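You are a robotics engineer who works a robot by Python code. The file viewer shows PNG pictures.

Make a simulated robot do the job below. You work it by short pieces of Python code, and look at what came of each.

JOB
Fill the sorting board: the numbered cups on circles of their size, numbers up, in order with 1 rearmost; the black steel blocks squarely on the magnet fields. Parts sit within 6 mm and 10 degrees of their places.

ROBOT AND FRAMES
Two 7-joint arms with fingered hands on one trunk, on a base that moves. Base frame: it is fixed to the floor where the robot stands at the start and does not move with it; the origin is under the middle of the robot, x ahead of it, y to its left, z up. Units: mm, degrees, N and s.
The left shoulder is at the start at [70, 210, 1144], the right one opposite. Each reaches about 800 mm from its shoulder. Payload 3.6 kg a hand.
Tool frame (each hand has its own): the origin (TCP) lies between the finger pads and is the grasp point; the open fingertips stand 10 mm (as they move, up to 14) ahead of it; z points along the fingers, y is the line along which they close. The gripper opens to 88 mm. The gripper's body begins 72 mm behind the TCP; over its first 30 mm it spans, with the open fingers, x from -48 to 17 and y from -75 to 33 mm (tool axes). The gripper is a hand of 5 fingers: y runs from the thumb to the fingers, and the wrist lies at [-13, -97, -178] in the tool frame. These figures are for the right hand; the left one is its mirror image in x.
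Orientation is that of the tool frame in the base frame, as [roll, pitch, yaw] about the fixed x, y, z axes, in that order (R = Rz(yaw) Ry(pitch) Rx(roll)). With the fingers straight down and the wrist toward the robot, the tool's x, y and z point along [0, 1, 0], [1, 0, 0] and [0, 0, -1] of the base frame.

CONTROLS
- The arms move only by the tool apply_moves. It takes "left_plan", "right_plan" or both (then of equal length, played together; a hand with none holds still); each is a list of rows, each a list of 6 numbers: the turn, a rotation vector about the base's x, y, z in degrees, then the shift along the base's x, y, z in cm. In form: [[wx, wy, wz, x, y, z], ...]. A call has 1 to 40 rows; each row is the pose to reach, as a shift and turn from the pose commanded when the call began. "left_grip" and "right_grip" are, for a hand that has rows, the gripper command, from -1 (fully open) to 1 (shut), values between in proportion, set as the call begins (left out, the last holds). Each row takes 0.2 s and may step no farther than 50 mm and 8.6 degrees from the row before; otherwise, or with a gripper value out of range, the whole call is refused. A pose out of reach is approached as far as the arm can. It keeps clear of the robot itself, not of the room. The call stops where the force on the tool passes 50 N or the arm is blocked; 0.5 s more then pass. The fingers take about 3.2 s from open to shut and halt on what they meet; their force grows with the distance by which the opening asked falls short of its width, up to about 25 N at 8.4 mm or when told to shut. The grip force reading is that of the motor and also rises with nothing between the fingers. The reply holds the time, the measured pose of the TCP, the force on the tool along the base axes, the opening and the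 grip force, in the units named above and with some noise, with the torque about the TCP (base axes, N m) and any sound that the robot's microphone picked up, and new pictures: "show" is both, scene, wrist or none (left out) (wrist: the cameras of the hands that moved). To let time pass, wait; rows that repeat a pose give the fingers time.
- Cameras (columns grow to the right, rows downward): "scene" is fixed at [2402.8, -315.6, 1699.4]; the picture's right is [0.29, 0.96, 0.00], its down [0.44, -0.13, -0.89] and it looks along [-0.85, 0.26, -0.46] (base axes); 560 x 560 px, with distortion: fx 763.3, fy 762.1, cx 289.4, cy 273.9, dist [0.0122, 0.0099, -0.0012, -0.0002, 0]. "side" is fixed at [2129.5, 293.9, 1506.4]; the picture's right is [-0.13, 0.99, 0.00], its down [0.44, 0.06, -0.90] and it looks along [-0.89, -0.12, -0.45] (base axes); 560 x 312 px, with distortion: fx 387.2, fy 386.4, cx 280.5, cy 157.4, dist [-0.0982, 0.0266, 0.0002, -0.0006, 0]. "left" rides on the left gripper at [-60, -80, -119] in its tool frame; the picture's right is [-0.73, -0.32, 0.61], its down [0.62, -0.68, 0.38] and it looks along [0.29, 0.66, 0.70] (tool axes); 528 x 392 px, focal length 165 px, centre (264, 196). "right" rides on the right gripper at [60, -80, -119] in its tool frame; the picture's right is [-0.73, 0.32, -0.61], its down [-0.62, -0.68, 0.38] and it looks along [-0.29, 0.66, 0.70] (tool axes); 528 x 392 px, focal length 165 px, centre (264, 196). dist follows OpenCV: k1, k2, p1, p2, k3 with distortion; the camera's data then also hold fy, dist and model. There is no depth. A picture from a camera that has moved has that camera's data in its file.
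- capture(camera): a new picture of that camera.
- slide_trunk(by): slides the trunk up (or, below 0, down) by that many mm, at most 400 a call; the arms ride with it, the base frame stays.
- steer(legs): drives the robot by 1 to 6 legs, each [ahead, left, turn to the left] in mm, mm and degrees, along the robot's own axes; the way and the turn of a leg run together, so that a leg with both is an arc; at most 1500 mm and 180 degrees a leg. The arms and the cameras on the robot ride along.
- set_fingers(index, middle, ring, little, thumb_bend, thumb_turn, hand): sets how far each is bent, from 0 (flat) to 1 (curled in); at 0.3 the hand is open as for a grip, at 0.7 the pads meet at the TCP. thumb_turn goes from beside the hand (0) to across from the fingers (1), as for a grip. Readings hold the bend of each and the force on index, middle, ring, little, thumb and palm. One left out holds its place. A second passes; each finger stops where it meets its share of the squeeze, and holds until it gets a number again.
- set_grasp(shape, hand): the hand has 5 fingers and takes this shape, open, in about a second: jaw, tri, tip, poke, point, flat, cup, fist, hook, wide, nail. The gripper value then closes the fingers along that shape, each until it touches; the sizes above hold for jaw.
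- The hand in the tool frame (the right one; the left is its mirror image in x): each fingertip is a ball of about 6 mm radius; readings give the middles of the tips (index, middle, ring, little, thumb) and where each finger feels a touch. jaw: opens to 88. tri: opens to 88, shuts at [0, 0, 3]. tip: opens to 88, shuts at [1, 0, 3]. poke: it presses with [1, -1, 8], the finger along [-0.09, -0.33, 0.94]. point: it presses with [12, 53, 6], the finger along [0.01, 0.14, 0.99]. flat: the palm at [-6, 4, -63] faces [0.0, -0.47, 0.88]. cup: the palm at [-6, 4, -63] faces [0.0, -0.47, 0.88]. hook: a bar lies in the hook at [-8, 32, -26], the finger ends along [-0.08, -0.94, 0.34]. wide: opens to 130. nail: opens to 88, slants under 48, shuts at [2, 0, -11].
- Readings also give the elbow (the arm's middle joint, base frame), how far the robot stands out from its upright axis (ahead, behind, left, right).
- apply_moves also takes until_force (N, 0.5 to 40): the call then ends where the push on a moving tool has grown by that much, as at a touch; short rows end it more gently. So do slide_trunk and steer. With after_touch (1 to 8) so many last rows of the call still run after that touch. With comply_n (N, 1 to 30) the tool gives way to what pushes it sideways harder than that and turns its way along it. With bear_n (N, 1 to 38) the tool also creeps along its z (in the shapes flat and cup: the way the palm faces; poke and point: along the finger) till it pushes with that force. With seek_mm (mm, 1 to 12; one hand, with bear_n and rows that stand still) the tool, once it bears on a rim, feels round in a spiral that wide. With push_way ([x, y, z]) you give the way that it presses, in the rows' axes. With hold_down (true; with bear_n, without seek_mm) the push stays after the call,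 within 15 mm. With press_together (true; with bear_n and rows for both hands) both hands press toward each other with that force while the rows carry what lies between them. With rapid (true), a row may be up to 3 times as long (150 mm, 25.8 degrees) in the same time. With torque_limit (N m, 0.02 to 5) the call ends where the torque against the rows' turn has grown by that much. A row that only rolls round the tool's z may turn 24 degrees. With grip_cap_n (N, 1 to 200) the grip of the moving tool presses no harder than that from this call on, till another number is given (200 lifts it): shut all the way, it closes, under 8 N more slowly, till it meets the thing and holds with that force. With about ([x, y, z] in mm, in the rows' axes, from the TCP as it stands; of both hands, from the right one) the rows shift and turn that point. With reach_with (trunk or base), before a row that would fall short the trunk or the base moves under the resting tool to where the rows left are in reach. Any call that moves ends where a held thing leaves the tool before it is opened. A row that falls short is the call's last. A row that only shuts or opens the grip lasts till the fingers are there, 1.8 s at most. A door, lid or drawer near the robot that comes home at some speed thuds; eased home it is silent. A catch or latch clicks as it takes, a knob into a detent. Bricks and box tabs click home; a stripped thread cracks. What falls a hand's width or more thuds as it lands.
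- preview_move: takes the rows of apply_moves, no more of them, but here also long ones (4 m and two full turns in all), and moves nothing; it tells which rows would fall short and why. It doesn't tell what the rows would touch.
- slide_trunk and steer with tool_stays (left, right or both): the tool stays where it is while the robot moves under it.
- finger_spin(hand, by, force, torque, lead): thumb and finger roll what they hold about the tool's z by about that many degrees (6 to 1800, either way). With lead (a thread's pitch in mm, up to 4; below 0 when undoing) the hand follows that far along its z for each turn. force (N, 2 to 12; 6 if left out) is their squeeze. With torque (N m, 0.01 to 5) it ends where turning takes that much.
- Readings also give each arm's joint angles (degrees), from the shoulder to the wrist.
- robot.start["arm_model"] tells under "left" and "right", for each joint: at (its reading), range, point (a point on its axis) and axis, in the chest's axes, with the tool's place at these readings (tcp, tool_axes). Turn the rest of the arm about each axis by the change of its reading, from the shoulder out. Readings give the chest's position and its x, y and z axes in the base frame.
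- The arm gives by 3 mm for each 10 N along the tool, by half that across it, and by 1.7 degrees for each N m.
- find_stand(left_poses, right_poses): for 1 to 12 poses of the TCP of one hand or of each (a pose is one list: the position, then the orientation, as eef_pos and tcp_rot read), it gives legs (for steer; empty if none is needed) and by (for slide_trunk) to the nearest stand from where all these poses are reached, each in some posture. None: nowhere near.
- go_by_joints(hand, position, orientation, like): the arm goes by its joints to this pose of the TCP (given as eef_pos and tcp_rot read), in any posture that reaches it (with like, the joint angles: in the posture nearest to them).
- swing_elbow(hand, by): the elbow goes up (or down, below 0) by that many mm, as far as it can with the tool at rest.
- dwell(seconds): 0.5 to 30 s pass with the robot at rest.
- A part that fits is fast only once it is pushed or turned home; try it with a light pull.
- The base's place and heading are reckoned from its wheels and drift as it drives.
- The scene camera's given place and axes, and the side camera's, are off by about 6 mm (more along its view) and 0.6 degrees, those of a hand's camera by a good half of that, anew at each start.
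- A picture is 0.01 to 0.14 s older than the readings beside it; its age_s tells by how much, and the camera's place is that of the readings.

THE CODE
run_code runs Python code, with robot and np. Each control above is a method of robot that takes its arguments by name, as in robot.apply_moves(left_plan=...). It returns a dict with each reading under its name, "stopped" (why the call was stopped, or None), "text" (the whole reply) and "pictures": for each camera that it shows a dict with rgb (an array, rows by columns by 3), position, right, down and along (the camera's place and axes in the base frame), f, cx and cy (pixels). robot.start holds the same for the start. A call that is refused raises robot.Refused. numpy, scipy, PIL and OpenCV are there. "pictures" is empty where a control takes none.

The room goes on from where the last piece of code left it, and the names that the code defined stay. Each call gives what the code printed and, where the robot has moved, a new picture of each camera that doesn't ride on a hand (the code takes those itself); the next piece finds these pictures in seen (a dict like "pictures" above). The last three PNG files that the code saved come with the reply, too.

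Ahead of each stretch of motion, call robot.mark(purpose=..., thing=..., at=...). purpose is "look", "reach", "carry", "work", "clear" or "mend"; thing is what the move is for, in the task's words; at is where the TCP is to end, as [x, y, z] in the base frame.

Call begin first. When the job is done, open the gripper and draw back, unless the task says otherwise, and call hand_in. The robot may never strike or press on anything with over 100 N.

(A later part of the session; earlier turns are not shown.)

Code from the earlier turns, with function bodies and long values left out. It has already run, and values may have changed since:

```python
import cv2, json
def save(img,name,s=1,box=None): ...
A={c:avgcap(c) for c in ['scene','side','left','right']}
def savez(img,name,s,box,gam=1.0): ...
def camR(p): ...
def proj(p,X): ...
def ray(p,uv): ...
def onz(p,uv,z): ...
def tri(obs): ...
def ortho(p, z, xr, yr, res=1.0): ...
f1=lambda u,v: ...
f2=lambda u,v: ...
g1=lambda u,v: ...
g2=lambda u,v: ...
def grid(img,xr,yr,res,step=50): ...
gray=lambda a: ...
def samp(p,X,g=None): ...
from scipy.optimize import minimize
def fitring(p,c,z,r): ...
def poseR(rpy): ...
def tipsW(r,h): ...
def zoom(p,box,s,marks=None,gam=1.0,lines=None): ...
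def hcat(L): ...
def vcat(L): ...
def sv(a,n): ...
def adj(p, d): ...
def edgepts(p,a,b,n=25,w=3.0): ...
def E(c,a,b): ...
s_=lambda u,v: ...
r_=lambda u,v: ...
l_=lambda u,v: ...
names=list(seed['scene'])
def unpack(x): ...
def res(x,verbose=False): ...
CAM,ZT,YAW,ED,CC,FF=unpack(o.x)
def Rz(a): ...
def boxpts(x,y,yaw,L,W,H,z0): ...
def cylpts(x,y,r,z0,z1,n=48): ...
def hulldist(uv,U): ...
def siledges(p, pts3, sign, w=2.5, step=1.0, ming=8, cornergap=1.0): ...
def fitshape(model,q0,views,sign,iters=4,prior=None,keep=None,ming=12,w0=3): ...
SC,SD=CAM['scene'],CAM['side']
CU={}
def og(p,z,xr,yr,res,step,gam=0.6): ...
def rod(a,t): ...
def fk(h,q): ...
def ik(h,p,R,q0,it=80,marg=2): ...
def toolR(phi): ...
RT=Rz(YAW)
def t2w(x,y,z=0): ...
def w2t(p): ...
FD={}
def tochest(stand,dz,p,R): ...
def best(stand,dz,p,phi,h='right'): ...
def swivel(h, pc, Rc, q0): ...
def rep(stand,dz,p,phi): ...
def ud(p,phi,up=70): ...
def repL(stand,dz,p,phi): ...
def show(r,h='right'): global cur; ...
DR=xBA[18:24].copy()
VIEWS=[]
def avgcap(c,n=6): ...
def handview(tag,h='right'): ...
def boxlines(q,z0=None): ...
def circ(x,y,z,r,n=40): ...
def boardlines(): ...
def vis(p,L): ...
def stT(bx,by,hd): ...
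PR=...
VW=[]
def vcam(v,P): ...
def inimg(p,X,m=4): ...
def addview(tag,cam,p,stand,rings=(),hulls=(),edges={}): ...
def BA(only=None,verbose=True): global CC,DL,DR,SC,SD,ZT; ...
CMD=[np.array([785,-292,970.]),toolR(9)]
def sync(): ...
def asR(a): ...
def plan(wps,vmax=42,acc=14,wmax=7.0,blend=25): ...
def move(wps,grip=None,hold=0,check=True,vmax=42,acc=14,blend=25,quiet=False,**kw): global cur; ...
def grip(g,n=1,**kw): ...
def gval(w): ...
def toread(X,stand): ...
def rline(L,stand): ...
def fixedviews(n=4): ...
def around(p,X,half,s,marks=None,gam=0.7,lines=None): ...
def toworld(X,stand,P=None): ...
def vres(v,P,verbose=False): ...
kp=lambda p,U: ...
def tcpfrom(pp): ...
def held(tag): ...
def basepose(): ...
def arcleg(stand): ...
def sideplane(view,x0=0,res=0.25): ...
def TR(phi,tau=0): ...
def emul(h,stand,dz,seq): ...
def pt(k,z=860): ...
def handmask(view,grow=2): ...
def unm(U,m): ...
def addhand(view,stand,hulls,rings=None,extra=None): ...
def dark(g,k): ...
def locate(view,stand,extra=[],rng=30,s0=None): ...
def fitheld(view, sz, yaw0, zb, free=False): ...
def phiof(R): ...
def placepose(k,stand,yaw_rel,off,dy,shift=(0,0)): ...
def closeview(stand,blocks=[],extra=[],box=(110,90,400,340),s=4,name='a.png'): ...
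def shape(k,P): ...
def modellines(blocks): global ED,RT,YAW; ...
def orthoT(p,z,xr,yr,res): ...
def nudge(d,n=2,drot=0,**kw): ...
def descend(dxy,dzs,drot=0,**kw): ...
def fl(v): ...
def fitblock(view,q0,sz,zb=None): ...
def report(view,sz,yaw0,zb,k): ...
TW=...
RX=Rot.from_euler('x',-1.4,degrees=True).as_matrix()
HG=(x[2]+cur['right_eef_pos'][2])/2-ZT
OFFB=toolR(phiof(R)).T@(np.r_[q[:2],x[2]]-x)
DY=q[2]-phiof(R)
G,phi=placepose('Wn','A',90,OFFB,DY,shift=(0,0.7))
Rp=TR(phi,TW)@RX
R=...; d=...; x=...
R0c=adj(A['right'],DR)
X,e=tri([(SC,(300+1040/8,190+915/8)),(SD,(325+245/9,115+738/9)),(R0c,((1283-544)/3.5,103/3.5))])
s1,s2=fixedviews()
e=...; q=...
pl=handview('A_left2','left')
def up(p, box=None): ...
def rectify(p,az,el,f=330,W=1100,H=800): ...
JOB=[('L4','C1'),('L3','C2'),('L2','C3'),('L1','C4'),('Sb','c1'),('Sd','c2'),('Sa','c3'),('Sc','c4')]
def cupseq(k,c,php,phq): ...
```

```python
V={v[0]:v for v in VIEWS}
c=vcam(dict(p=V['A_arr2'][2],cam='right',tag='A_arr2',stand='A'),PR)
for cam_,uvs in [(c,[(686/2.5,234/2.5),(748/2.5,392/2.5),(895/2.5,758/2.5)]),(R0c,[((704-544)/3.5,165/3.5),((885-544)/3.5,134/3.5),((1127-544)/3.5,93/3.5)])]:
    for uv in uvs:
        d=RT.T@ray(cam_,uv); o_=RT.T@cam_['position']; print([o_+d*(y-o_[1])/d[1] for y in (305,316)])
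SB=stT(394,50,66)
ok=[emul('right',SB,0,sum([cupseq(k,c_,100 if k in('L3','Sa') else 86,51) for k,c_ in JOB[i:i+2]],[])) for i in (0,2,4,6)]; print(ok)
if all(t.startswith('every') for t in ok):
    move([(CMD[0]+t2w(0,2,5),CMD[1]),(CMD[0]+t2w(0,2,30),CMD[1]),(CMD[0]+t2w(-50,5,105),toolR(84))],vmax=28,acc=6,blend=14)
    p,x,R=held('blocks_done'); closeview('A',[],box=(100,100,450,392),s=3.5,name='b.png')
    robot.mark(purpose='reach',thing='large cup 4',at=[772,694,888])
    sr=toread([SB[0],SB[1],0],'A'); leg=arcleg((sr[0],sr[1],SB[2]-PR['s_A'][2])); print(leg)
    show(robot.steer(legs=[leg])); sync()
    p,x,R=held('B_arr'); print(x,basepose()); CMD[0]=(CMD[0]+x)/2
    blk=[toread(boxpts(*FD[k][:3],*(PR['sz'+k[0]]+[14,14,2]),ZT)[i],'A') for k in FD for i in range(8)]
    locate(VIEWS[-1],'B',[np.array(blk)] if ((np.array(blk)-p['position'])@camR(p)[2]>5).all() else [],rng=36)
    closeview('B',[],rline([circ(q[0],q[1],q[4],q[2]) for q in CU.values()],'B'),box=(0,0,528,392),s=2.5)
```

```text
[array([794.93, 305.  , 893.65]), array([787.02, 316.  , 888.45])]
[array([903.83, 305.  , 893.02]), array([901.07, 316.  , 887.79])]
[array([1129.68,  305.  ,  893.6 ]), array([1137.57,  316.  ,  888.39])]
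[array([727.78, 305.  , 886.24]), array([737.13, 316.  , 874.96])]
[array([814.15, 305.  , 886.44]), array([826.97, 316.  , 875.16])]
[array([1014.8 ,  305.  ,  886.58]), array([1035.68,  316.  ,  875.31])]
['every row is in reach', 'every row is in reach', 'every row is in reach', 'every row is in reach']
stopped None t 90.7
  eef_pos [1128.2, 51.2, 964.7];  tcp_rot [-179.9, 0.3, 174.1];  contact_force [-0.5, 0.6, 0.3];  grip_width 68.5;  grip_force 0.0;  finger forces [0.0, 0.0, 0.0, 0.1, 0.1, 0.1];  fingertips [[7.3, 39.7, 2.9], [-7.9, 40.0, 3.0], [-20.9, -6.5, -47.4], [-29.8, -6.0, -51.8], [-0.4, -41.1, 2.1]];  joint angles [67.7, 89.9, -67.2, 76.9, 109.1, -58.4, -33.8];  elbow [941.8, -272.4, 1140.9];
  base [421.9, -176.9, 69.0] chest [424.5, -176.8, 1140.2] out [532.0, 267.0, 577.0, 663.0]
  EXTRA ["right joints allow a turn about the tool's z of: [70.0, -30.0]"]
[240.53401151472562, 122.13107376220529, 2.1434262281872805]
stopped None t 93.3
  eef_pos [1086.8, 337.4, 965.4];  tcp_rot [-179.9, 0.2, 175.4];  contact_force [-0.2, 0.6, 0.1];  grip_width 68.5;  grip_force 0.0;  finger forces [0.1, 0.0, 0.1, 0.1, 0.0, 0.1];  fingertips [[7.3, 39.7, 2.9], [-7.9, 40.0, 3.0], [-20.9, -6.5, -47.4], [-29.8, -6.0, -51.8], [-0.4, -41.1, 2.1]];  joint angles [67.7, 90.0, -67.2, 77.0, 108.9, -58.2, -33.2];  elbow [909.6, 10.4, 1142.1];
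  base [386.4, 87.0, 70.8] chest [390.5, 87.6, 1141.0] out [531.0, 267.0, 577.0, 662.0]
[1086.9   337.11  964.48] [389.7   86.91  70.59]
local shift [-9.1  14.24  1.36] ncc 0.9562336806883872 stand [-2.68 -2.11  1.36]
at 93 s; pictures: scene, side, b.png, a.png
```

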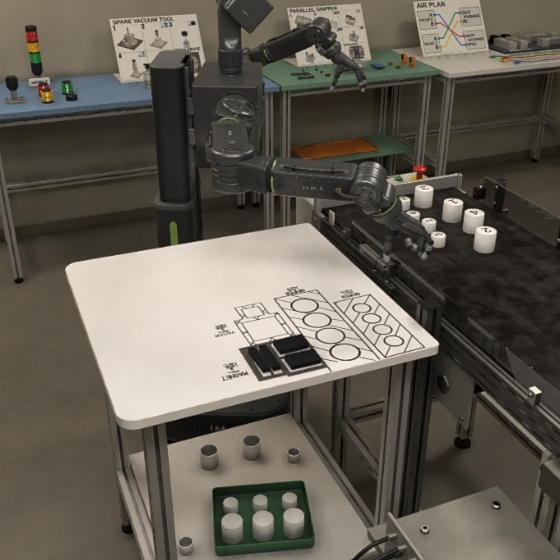

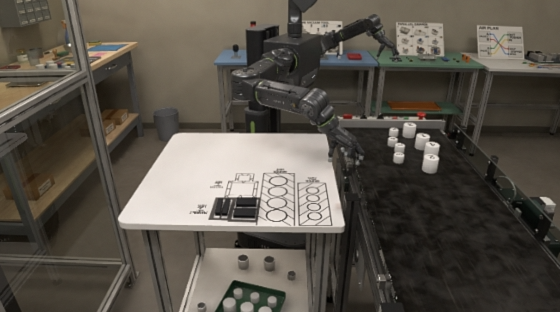

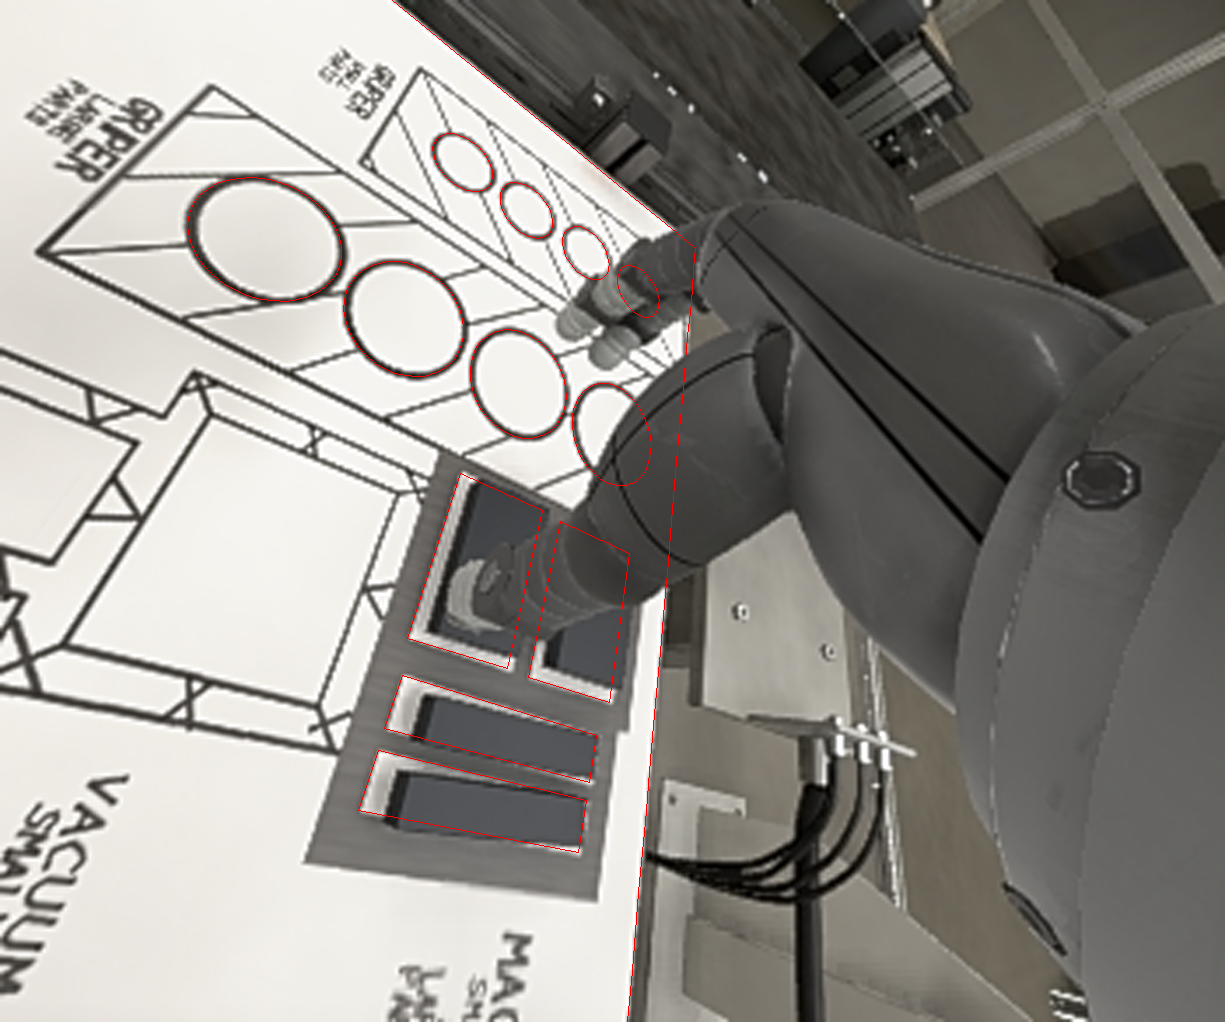

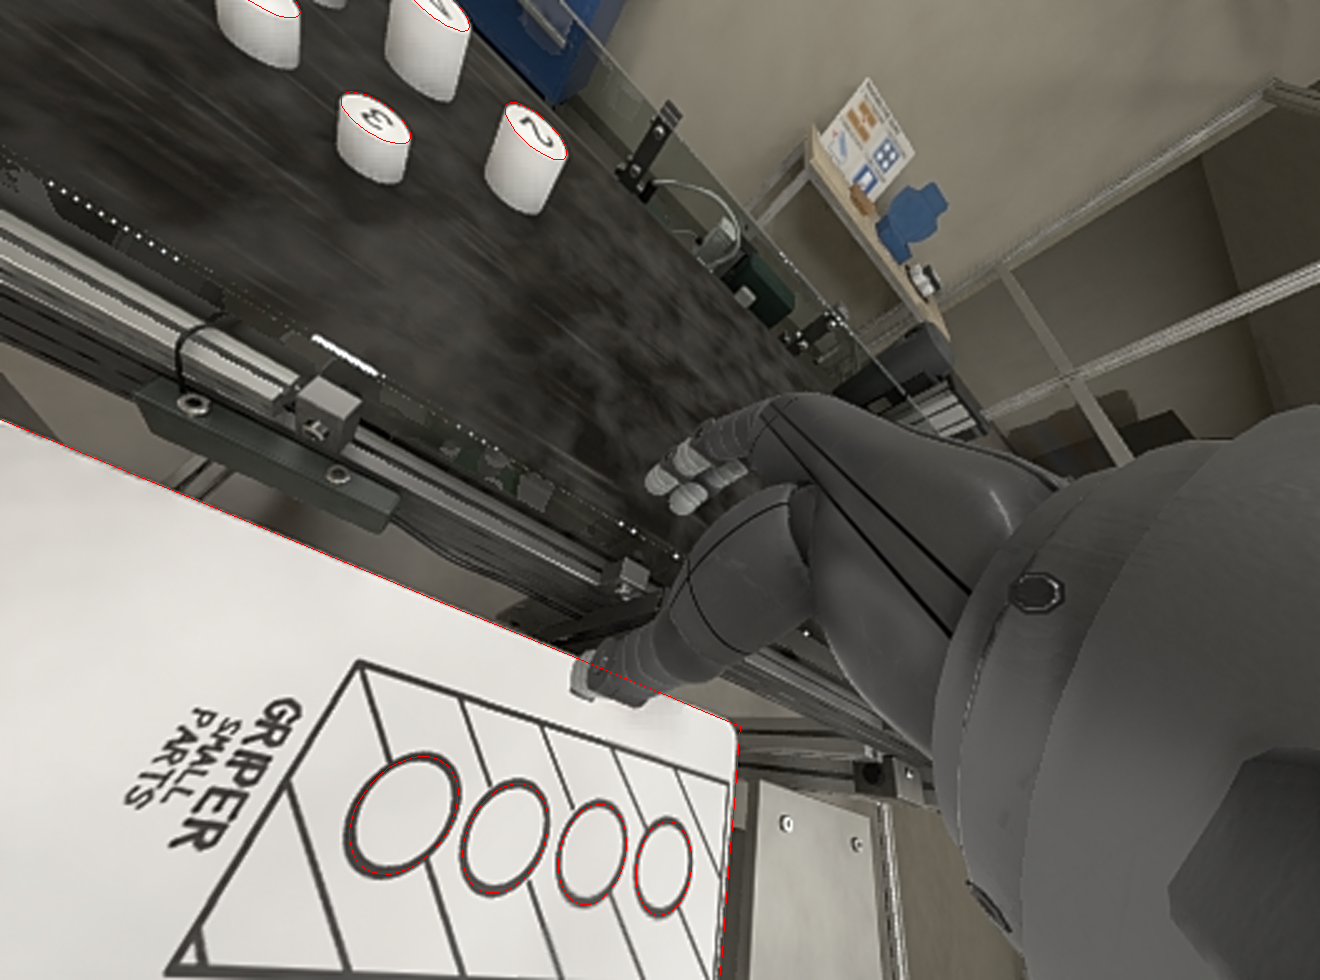

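```python
import glob
from PIL import ImageFont, ImageDraw
try: FT=ImageFont.truetype('DejaVuSans.ttf',120); print('dejavu')
except Exception as e: FT=ImageFont.load_default(120); print('default font')
V={v[0]:v for v in VIEWS}
def wcam(view,stand):
    P=dict(PR); P.setdefault('v_'+view[0],np.zeros(6)); return vcam(dict(p=view[2],cam=view[1],tag=view[0],stand=stand),P)
def top(c,k,res=0.35,half=28): return ortho(c,CU[k][4],(CU[k][0]-half,CU[k][0]+half),(CU[k][1]-half,CU[k][1]+half),res).astype(np.uint8)
sv(vcat([hcat([top(c,k) for k in CU]) for c in (SC,wcam(V['A0'],'A0'),wcam(V['drop_l'],'D'),wcam(V['A_left2'],'A'),wcam(V['A_arr2'],'A'),wcam(V['B_arr'],'B'))]),'a.png')
```

```text
default font
at 93 s; pictures: a.png
```

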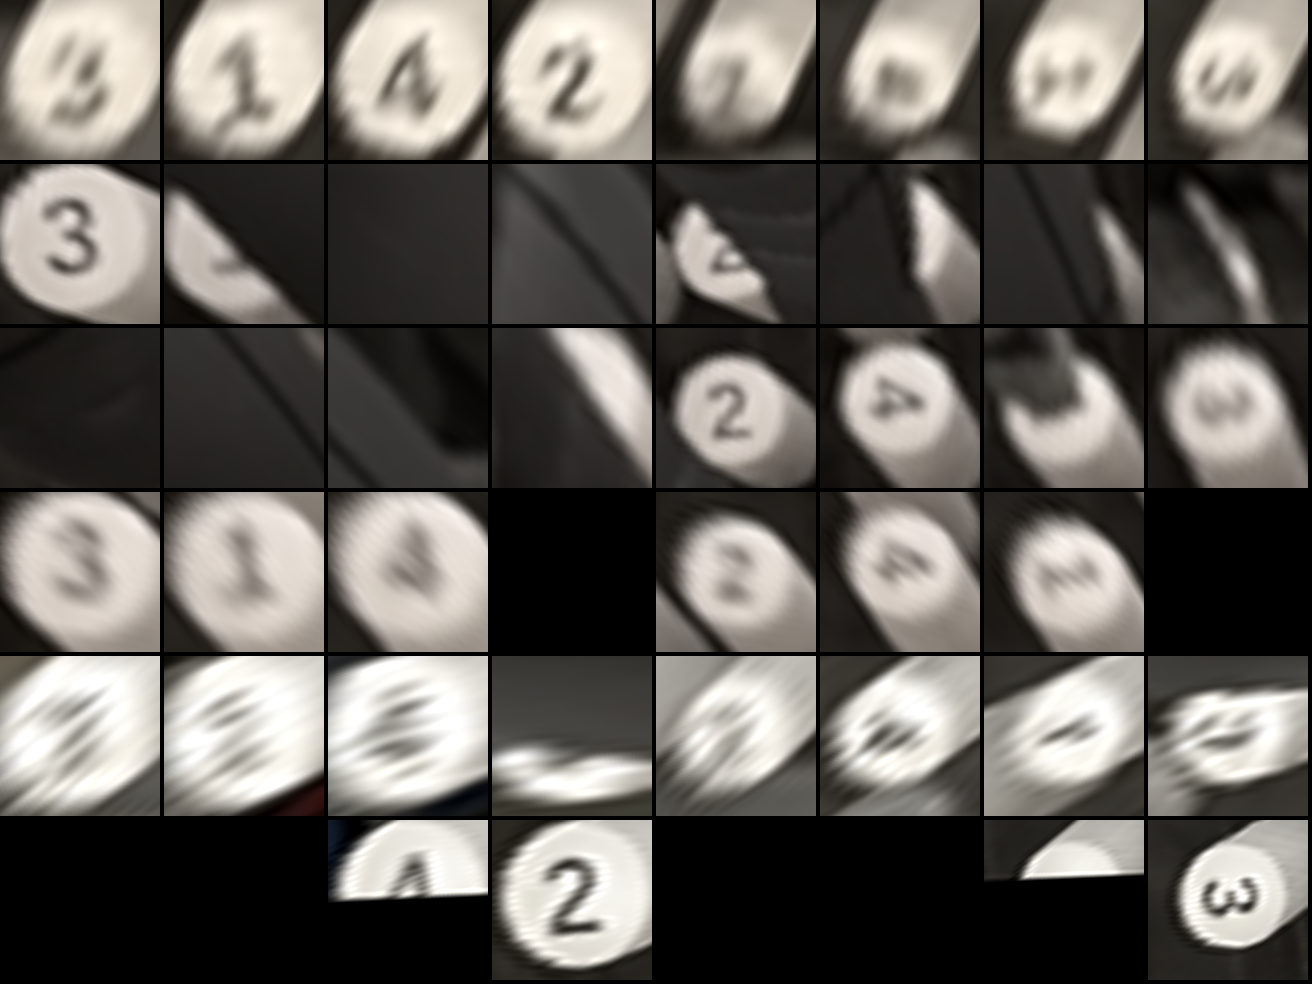

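```python
addhand(V['B_arr'],'B',[]); addhand(V['blocks_done'],'A',[]); addhand(V['Wf_low'],'A',['Wn'],rings=['C4','C3']); addhand(V['Wn_low'],'A',[],rings=['C1','C2','c1','c2','c3'])
VW[-4]['edges']['left']=edgepts(wcam(V['B_arr'],'B'),t2w(930,ED['left'],ZT),t2w(1120,ED['left'],ZT),w=2)
BA(verbose=False); modellines([]); print(PR['s_B'],PR['s_A'],DR,PR['tab']); [vres(v,PR,True) for v in VW[-4:]]
ZB=850.3
def cupdim(k): return (25.3,50.4) if k[0]=='L' else (18.2,28.0)
def fitcup(view,k,c0,zb,others=()):
    p=adj(view[2],DR); m=handmask(view,2); r_,h_=cupdim(k)
    oth=[cylpts(*toread([*CU[j][:2],0],'B')[:2],cupdim(j)[0],ZB,ZB+cupdim(j)[1]) for j in others if j!=k]
    oth=[proj(p,X) for X in oth if ((X-p['position'])@camR(p)[2]>10).all()]
    keep=lambda p,U:np.all([unm(U,m)]+[hulldist(o_,U)>3 for o_ in oth],0)
    return fitshape(lambda q:cylpts(q[0],q[1],q[2],zb,zb+h_),[c0[0],c0[1],r_],[p],-1,keep=keep,iters=5,prior=lambda q:np.array([(q[0]-c0[0])/10,(q[1]-c0[1])/10,(q[2]-r_)*2]))
LEFT=list(CU); LAB={'L1':'large cup 1','L2':'large cup 2','L3':'large cup 3','L4':'large cup 4','Sa':'small cup 2','Sb':'small cup 4','Sc':'small cup 1','Sd':'small cup 3'}
def cuplines(q,zb,k): return [circ(q[0],q[1],z,cupdim(k)[0]) for z in (zb,zb+cupdim(k)[1])]
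def hovercheck(k):
    p,x,R=held(k+'_hover'); G=toread([*CU[k][:2],ZB],'B'); q,e,n=fitcup(VIEWS[-1],k,G,ZB,LEFT); print('tcp',x,'expected',G,'fit',q,e,n)
    sv(zoom(p,(110,110,400,370),3.5,x+np.array(cur['right_fingertips'])@R.T,0.8,cuplines(q,ZB,k)),'a.png'); return q
k='L4'; phi=70; G=toread([*CU[k][:2],ZB],'B')
move([(np.r_[G[:2],948],phi),(np.r_[G[:2],922],phi)],grip=gval(72),blend=22,acc=11)
q=hovercheck(k)
```

```text
[-2.45 -0.13  1.2 ] [-3.38  0.12  1.07] [-0.18  0.19 -0.22  2.25  0.91  0.6 ] [ 851.13    5.89  632.47 1283.52  228.81 -418.98]
B_arr {'c1': 0.05, 'c2': 0.08, 'c3': 0.04, 'c4': 0.06, 'left': -0.08}
blocks_done {'C1': 0.04, 'C2': 0.09, 'C3': 0.03, 'c1': 0.05, 'c2': 0.09}
Wf_low {'C4': 0.03, 'Wn': 0.11}
Wn_low {'C1': 0.1, 'C2': 0.08, 'c1': 0.05, 'c2': 0.08, 'c3': 0.04}
stopped None t 97.0
  eef_pos [788.4, 687.9, 923.0];  tcp_rot [-180.0, 0.2, 159.9];  contact_force [0.0, 0.0, 0.2];  grip_width 72.1;  grip_force 0.1;  finger forces [0.0, 0.0, 0.0, 0.0, 0.1, 0.0];  fingertips [[7.0, 42.5, 2.7], [-7.5, 42.4, 3.2], [-20.9, -6.5, -47.4], [-29.8, -6.0, -51.8], [0.0, -43.1, 1.6]];  joint angles [77.7, 29.3, -74.8, 67.0, 53.2, -64.8, 40.9];  elbow [821.3, 303.8, 1090.5];
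  base [386.4, 87.0, 70.8] chest [390.1, 92.1, 1141.3] out [761.0, 267.0, 579.0, 408.0]
  EXTRA ["right joints allow a turn about the tool's z of: [70.0, -60.0]"]
tcp [788.49 688.28 923.59] expected [789.35 686.12 850.3 ] fit [793.47 686.95  25.62] 0.09969672976846766 [121]
at 97 s; pictures: scene, side, a.png
```

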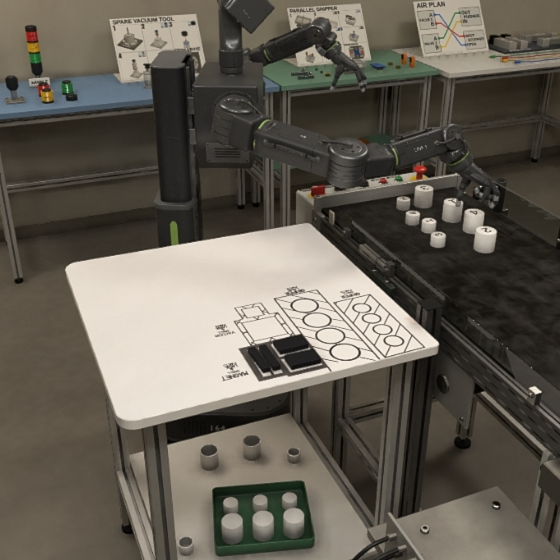

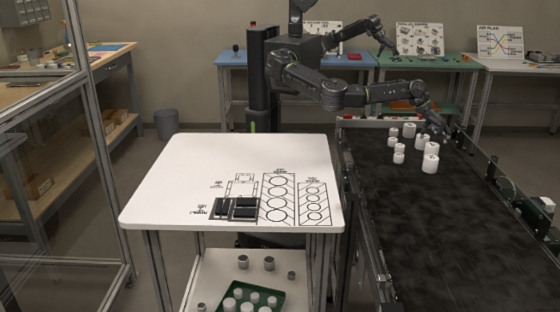

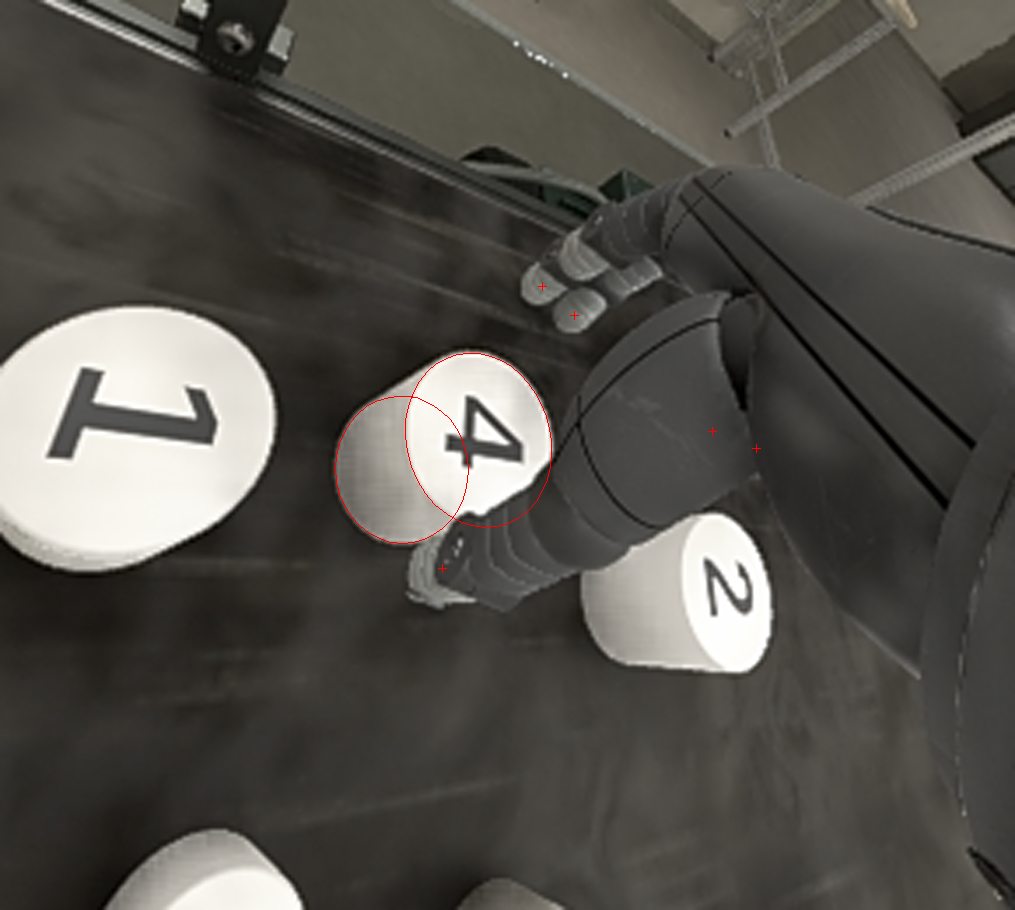

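```python
V={v[0]:v for v in VIEWS}
vs=[V['B_arr'],V['L4_hover']]; ps=[adj(v[2],DR) for v in vs]; ms=[handmask(v,2) for v in vs]
for p_,m_ in zip(ps,ms): p_['mask']=m_
CB={j:toread([*CU[j][:2],0],'B')[:2]+[3,0.5] for j in CU}
for j in CU:
    def keep(p,U):
        L=[unm(U,p['mask'])]
        for i in CU:
            X=cylpts(*CB[i],cupdim(i)[0],ZB,ZB+cupdim(i)[1])
            if i!=j and ((X-p['position'])@camR(p)[2]>10).all(): L.append(hulldist(proj(p,X),U)>4)
        return np.all(L,0)
    X=cylpts(*CB[j],cupdim(j)[0],ZB,ZB+cupdim(j)[1]); pv=[p_ for p_ in ps if inimg(p_,X).mean()>0.4]
    if not pv: continue
    q0=np.array([*CB[j],cupdim(j)[0],ZB,ZB+cupdim(j)[1]])
    qq,e,n=fitshape(lambda q:cylpts(*q),q0,pv,-1,keep=keep,iters=6,w0=4,prior=lambda q:(q-q0)/[10,10,1,2,2]); print(j,qq,qq[:2]-CB[j],e,n)
```

```text
L1 [711.53 669.76  25.51 850.16 901.08] [0.45 0.78] 0.10001727498041646 [255]
L4 [793.49 687.03  25.56 849.32 900.56] [1.14 0.41] 0.10417260583830057 [93, 121]
L2 [902.08 656.37  25.62 849.81 900.89] [ 0.66 -0.03] 0.1983423978222163 [117, 118]
Sc [759.61 573.55  18.76 849.57 876.75] [-1.64  1.12] 0.10025913046754908 [70, 116]
Sd [844.66 555.61  18.87 850.11 877.15] [-1.06  0.37] 0.10876823244809941 [105, 80]
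at 97 s; pictures: none, as the robot has not moved
```

```python
ZB=850.0
def cupdim(k): return (25.5,50.9) if k[0]=='L' else (18.8,27.1)
for j in CU: CU[j][:2]+=[3.6,0.8] if j[0]=='L' else [1.7,1.2]
def pick(k,q,phi):
    global HG,OFFB
    zg=888 if k[0]=='L' else 868
    x,R=tcpfrom(VIEWS[-1][2]); err=(x+cur['right_eef_pos'])/2-CMD[0]
    tgt=np.r_[q[:2]-0.5*err[:2],zg]+toolR(phi)@[0.3,0.3,0]
    r=move([(tgt,phi)],vmax=12,acc=4.5,quiet=True)
    assert not r['stopped'] and max(r['right_finger forces'])<1, 'touch on the way down'
    grip(1,1,grip_cap_n=8)
    p,x,R=held(k+'_grip'); HG=(x[2]+cur['right_eef_pos'][2])/2-ZB
    qq,e,n=fitcup(VIEWS[-1],k,x,ZB,LEFT); OFFB=toolR(phiof(R)).T@(np.r_[qq[:2],x[2]]-x); print('tcp',x,'cup',qq,'in hand',OFFB,e,n)
    sv(zoom(p,(170,130,370,310),4,x+np.array(cur['right_fingertips'])@R.T,0.8,cuplines(qq,ZB,k)),'b.png')
    f=cur['right_finger forces']; return min(f[0],f[1])>2 and f[4]>5 and abs(OFFB[0])<3
print(pick(k,q,phi))
```

```text
stopped None t 101.4
  eef_pos [793.6, 687.8, 886.9];  tcp_rot [-180.0, 0.2, 159.9];  contact_force [-0.5, -0.2, 0.2];  grip_width 43.2;  grip_force 8.3;  finger forces [4.1, 3.8, 0.0, 0.0, 7.4, 0.0];  fingertips [[7.0, 28.1, 2.9], [-6.5, 28.3, 3.3], [-19.8, -6.0, -52.3], [-30.1, -6.6, -57.5], [-0.6, -28.5, 3.2]];  joint angles [74.3, 29.0, -75.1, 65.1, 51.3, -60.9, 40.9];  elbow [821.5, 302.0, 1072.3];
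  base [386.4, 87.0, 70.8] chest [390.2, 92.0, 1141.3] out [756.0, 267.0, 579.0, 406.0]
  EXTRA ['left_mean force: [-0.03, -0.06, -0.01]', 'right_mean force: [-0.04, 0.13, 0.09]', 'right_touch: [[6.1, 23.2, 3.0], [-6.1, 23.9, 2.7], -, -, [1.1, -25.5, 2.9]]', "right joints allow a turn about the tool's z of: [70.0, -60.0]"]
tcp [792.99 687.72 887.1 ] cup [792.38 687.95  25.58] in hand [0.65 0.   0.  ] 0.10044016049232596 [92]
True
at 101 s; pictures: scene, side, b.png
```

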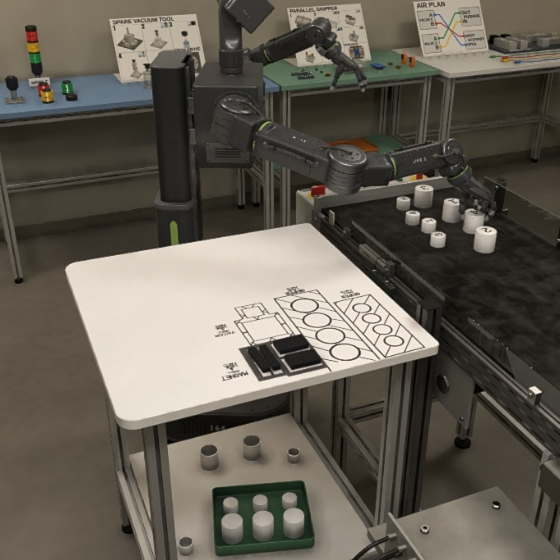

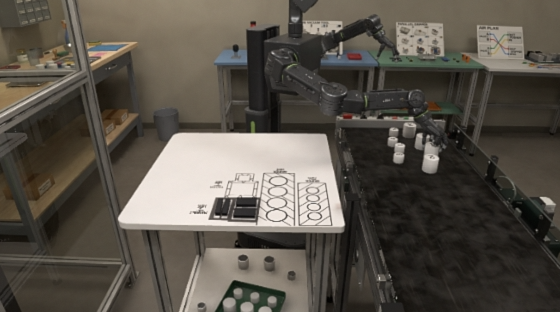

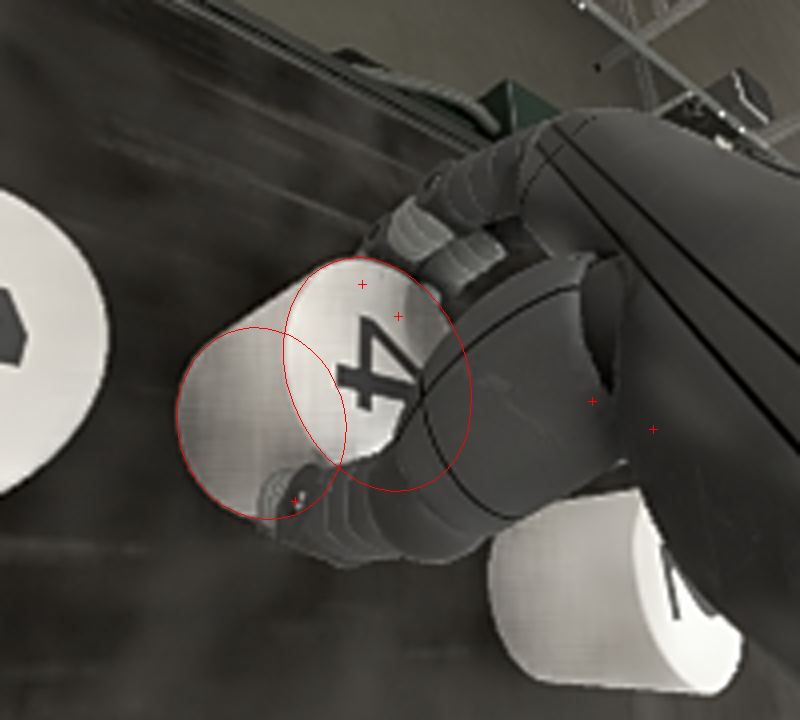

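```python
def ringoffset(view,c,k,zb,placed):
    # centre of the printed circle (reading frame) from its visible arc
    p=adj(view[2],DR); x,R=tcpfrom(view[2]); m=handmask(view,3); cc=x+toolR(phiof(R))@OFFB
    for X in [cylpts(cc[0],cc[1],cupdim(k)[0]+1,zb,zb+cupdim(k)[1])]+[cylpts(*toread([*PR[j][:2],0],'B')[:2],cupdim(i)[0]+2,ZT,ZT+cupdim(i)[1]) for i,j in placed]:
        if ((X-p['position'])@camR(p)[2]>10).all(): cv2.fillConvexPoly(m,cv2.convexHull(proj(p,X).round().astype(np.int32)),1)
    Xs=[]
    for j in names:
        if np.linalg.norm(PR[j]-PR[c])>150: continue
        X=circ(*toread([*PR[j],ZT],'B'),29.5 if j[0]=='C' else 19.3,120); X=X[inimg(p,X)]; Xs.append(X[unm(proj(p,X),m)])
    X=np.vstack(Xs); g=gray(p['rgb']); g=cv2.GaussianBlur(-dark(g,13),(0,0),1.2)
    if len(X)<30: return np.zeros(2),len(X)
    o=minimize(lambda s:samp(p,X+[s[0],s[1],0],g).mean()+2e-4*(s@s),[0,0],method='Nelder-Mead',options={'initial_simplex':[[0,0],[1,0],[0,1]]}); return o.x,len(X)
PLACED=[]
def carry(k,c,phi,via=None):
    LEFT.remove(k)
    G=toread([*PR[c],ZT],'B')-toolR(phi)@OFFB; robot.mark(purpose='carry',thing=LAB[k],at=fl(G+[0,0,HG])); zc=ZB+HG+76
    r=move([(np.r_[CMD[0][:2],zc],CMD[1])]+(via or [])+[(np.r_[G[:2],zc],phi),(G+[0,0,HG+9],phi)],blend=24,acc=10,vmax=42)
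    assert not r['stopped']
    return lowcheck(k,c)
def lowcheck(k,c,tag='_low',zb=None):
    p,x,R=held(k+tag); zb=x[2]-HG if zb is None else zb; s,n=ringoffset(VIEWS[-1],c,k,zb,PLACED); cc=x+toolR(phiof(R))@OFFB; C=toread([*PR[c],ZT],'B')
    print('cup - circle',cc[:2]-C[:2]-s,'print shift',s,n)
    sv(zoom(p,(140,110,380,320),4.5,None,1.3,cuplines(cc,zb,k)+[circ(C[0]+s[0],C[1]+s[1],ZT,29.5 if c[0]=='C' else 19.3)]),'a.png')
    return cc[:2]-C[:2]-s
d=carry('L4','C1',phi)
```

```text
stopped None t 107.0
  eef_pos [1031.7, 131.1, 897.5];  tcp_rot [-180.0, 0.1, 159.9];  contact_force [-1.4, 0.5, 0.4];  grip_width 43.2;  grip_force 7.7;  finger forces [4.2, 3.2, 0.0, 0.0, 7.5, 0.0];  fingertips [[7.0, 28.1, 2.9], [-7.9, 27.2, 3.2], [-20.4, -2.7, -55.4], [-31.4, -5.4, -59.3], [-0.6, -28.5, 3.2]];  joint angles [81.1, 127.0, -99.3, 105.7, 110.8, -39.4, -32.9];  elbow [806.2, -156.8, 1163.5];
  base [386.4, 87.0, 70.8] chest [389.5, 88.5, 1141.7] out [449.0, 267.0, 578.0, 656.0]
  EXTRA ['right_touch: [[5.9, 23.5, 2.6], [-6.7, 23.9, 2.8], -, -, [1.7, -25.1, 2.6]]', "right joints allow a turn about the tool's z of: [10.0, -60.0]"]
cup - circle [-0.91 -0.8 ] print shift [1.49 0.95] 145
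at 107 s; pictures: scene, side, a.png
```

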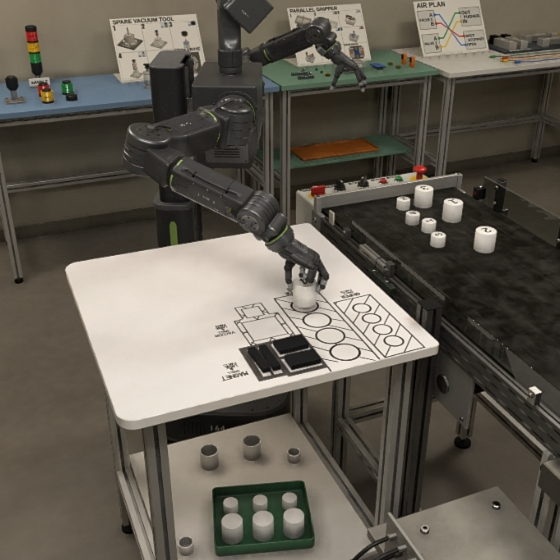

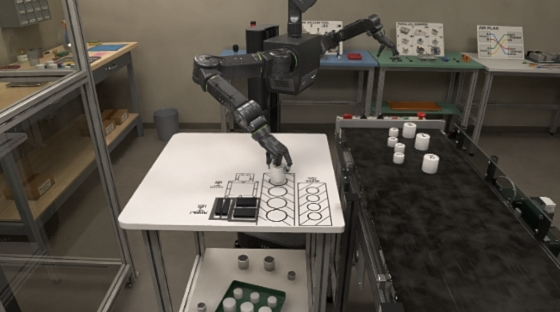

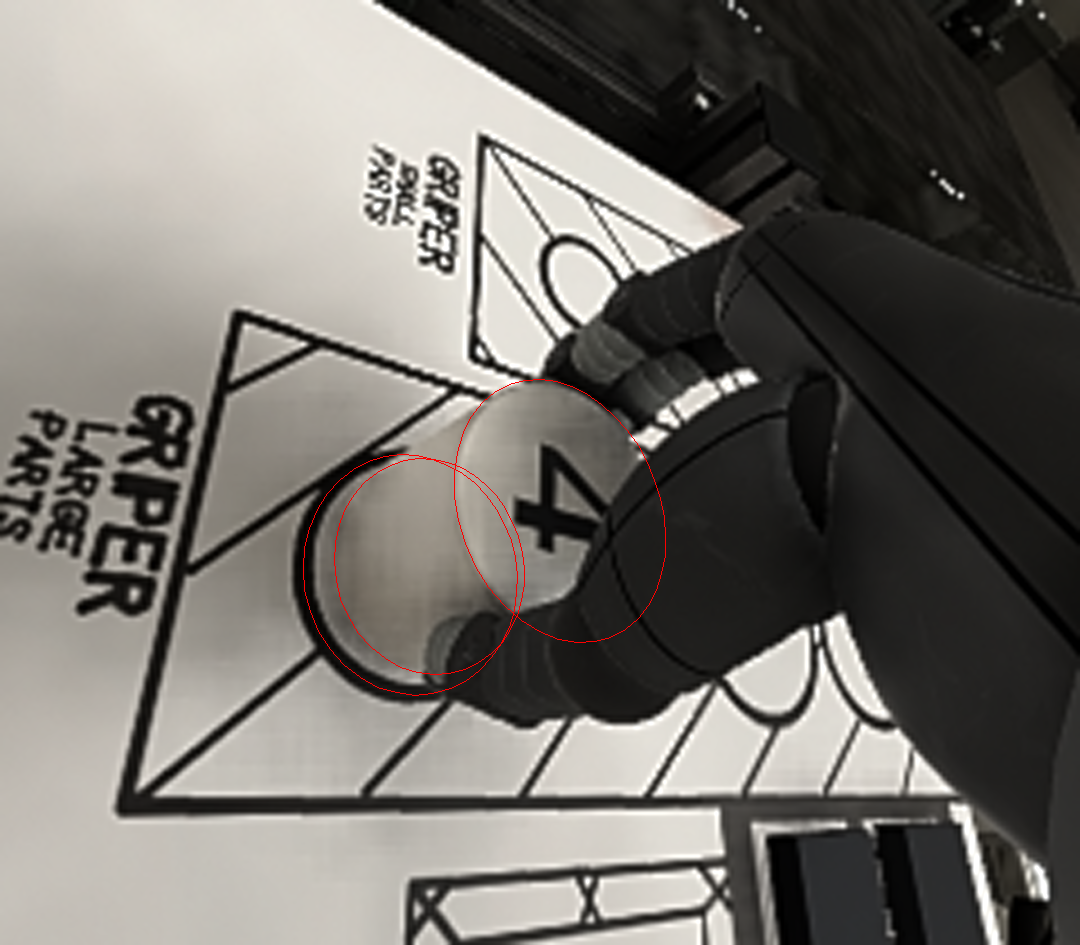

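```python
def setdown(k,c,d,w):
    r=descend(-0.6*np.clip(d,-4,4),CMD[0][2]-(ZT+HG)-np.array([6,3.2,1.5,0.3,-0.8,-1.9,-3.0]),until_force=2.5)
    d=lowcheck(k,c,'_set',ZT)
    if np.linalg.norm(d)>3.2 or cur['right_eef_pos'][2]>ZT+HG+2.5: print('NOT RELEASED'); return False
    release(k,c,w); return True
def release(k,c,w):
    robot.mark(purpose='clear',thing=LAB[k],at=fl(CMD[0]+[0,0,40]))
    grip(gval(w),1); PLACED.append((k,c)); assert max(cur['right_finger forces'])<0.6
def goto(k,phi,w=None,via=None):
    G=toread([*CU[k][:2],ZB],'B'); zg=888 if k[0]=='L' else 868; robot.mark(purpose='reach',thing=LAB[k],at=fl([G[0],G[1],zg]))
    r=move([(np.r_[CMD[0][:2],942],CMD[1])]+(via or [])+[(np.r_[G[:2],942],phi),(np.r_[G[:2],zg+32],phi)],grip=None if w is None else gval(w),blend=22,acc=11)
    assert not r['stopped']
    return hovercheck(k)
def boardpic(name='c.png'):
    s1,s2=fixedviews(); L=sum([cuplines(PR[c],ZT,k)[1:] for k,c in PLACED],[])
    sv(hcat([zoom(s1,(235,265,435,390),4.5,None,1.5,L),zoom(s2,(255,155,340,232),7,None,1.5,L)]),name)
if setdown('L4','C1',d,71):
    phi=72; q=goto('L3',phi); boardpic()
```

```text
stopped stopped in row 7 (right hand): the force on the tool changed by as much as was asked; the commanded pose now lies on the row's line, as far along as the tool got t 109.1
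  eef_pos [1032.4, 131.5, 887.4];  tcp_rot [-180.0, 0.2, 159.9];  contact_force [0.1, 0.4, 1.0];  grip_width 43.5;  grip_force 8.4;  finger forces [3.8, 3.9, 0.0, 0.0, 7.6, 0.1];  fingertips [[7.0, 28.1, 2.9], [-6.6, 28.0, 3.1], [-20.4, -2.7, -55.4], [-31.4, -5.4, -59.3], [-1.7, -29.3, 2.7]];  joint angles [81.4, 126.3, -101.2, 105.3, 110.6, -37.8, -33.3];  elbow [808.5, -151.7, 1158.3];
  base [386.4, 87.0, 70.8] chest [389.2, 88.4, 1141.7] out [449.0, 267.0, 578.0, 656.0]
  EXTRA ['right_touch: [[5.8, 23.6, 3.3], [-6.2, 24.6, 4.1], -, -, [0.6, -25.7, 2.4]]', "right joints allow a turn about the tool's z of: [10.0, -60.0]", "stopped in row 7 (right hand): the force on the tool changed by as much as was asked; the commanded pose now lies on the row's line, as far along as the tool got"]
cup - circle [-1.18  0.63] print shift [1.59 1.52] 140
stopped None t 111.0
  eef_pos [1031.7, 131.0, 886.3];  tcp_rot [-180.0, 0.1, 159.9];  contact_force [-0.1, 1.3, -0.4];  grip_width 73.0;  grip_force 0.0;  finger forces [0.0, 0.0, 0.0, 0.0, 0.0, 0.0];  fingertips [[6.8, 41.3, 3.6], [-7.2, 42.1, 4.2], [-20.6, -5.2, -47.6], [-30.8, -6.9, -54.3], [-0.3, -43.1, 2.5]];  joint angles [81.5, 126.4, -101.3, 105.3, 110.7, -37.8, -33.5];  elbow [807.3, -153.3, 1158.5];
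  base [386.4, 87.0, 70.8] chest [389.5, 88.5, 1141.7] out [449.0, 267.0, 578.0, 656.0]
  EXTRA ['left_mean force: [-0.13, -0.02, -0.08]', 'right_mean force: [-0.16, 0.27, 0.18]', "right joints allow a turn about the tool's z of: [10.0, -60.0]"]
stopped None t 116.5
  eef_pos [596.4, 641.3, 918.6];  tcp_rot [179.9, 0.1, 161.9];  contact_force [-1.0, -0.3, 1.3];  grip_width 73.0;  grip_force 0.1;  finger forces [0.0, 0.0, 0.1, 0.1, 0.1, 0.0];  fingertips [[6.8, 41.3, 3.6], [-7.2, 42.1, 4.2], [-20.6, -5.2, -47.6], [-29.9, -7.2, -52.6], [-0.3, -43.1, 2.5]];  joint angles [94.8, 19.8, -103.7, 91.3, 56.8, -67.8, 80.6];  elbow [783.9, 337.0, 1158.3];
  base [386.4, 87.0, 70.8] chest [388.4, 90.7, 1140.4] out [652.0, 267.0, 580.0, 353.0]
  EXTRA ["right joints allow a turn about the tool's z of: [70.0, -110.0]"]
tcp [595.95 639.58 920.59] expected [597.15 639.92 850.  ] fit [596.07 639.67  25.46] 0.10168568720203552 [131]
at 116 s; pictures: scene, side, a.png, c.png
```

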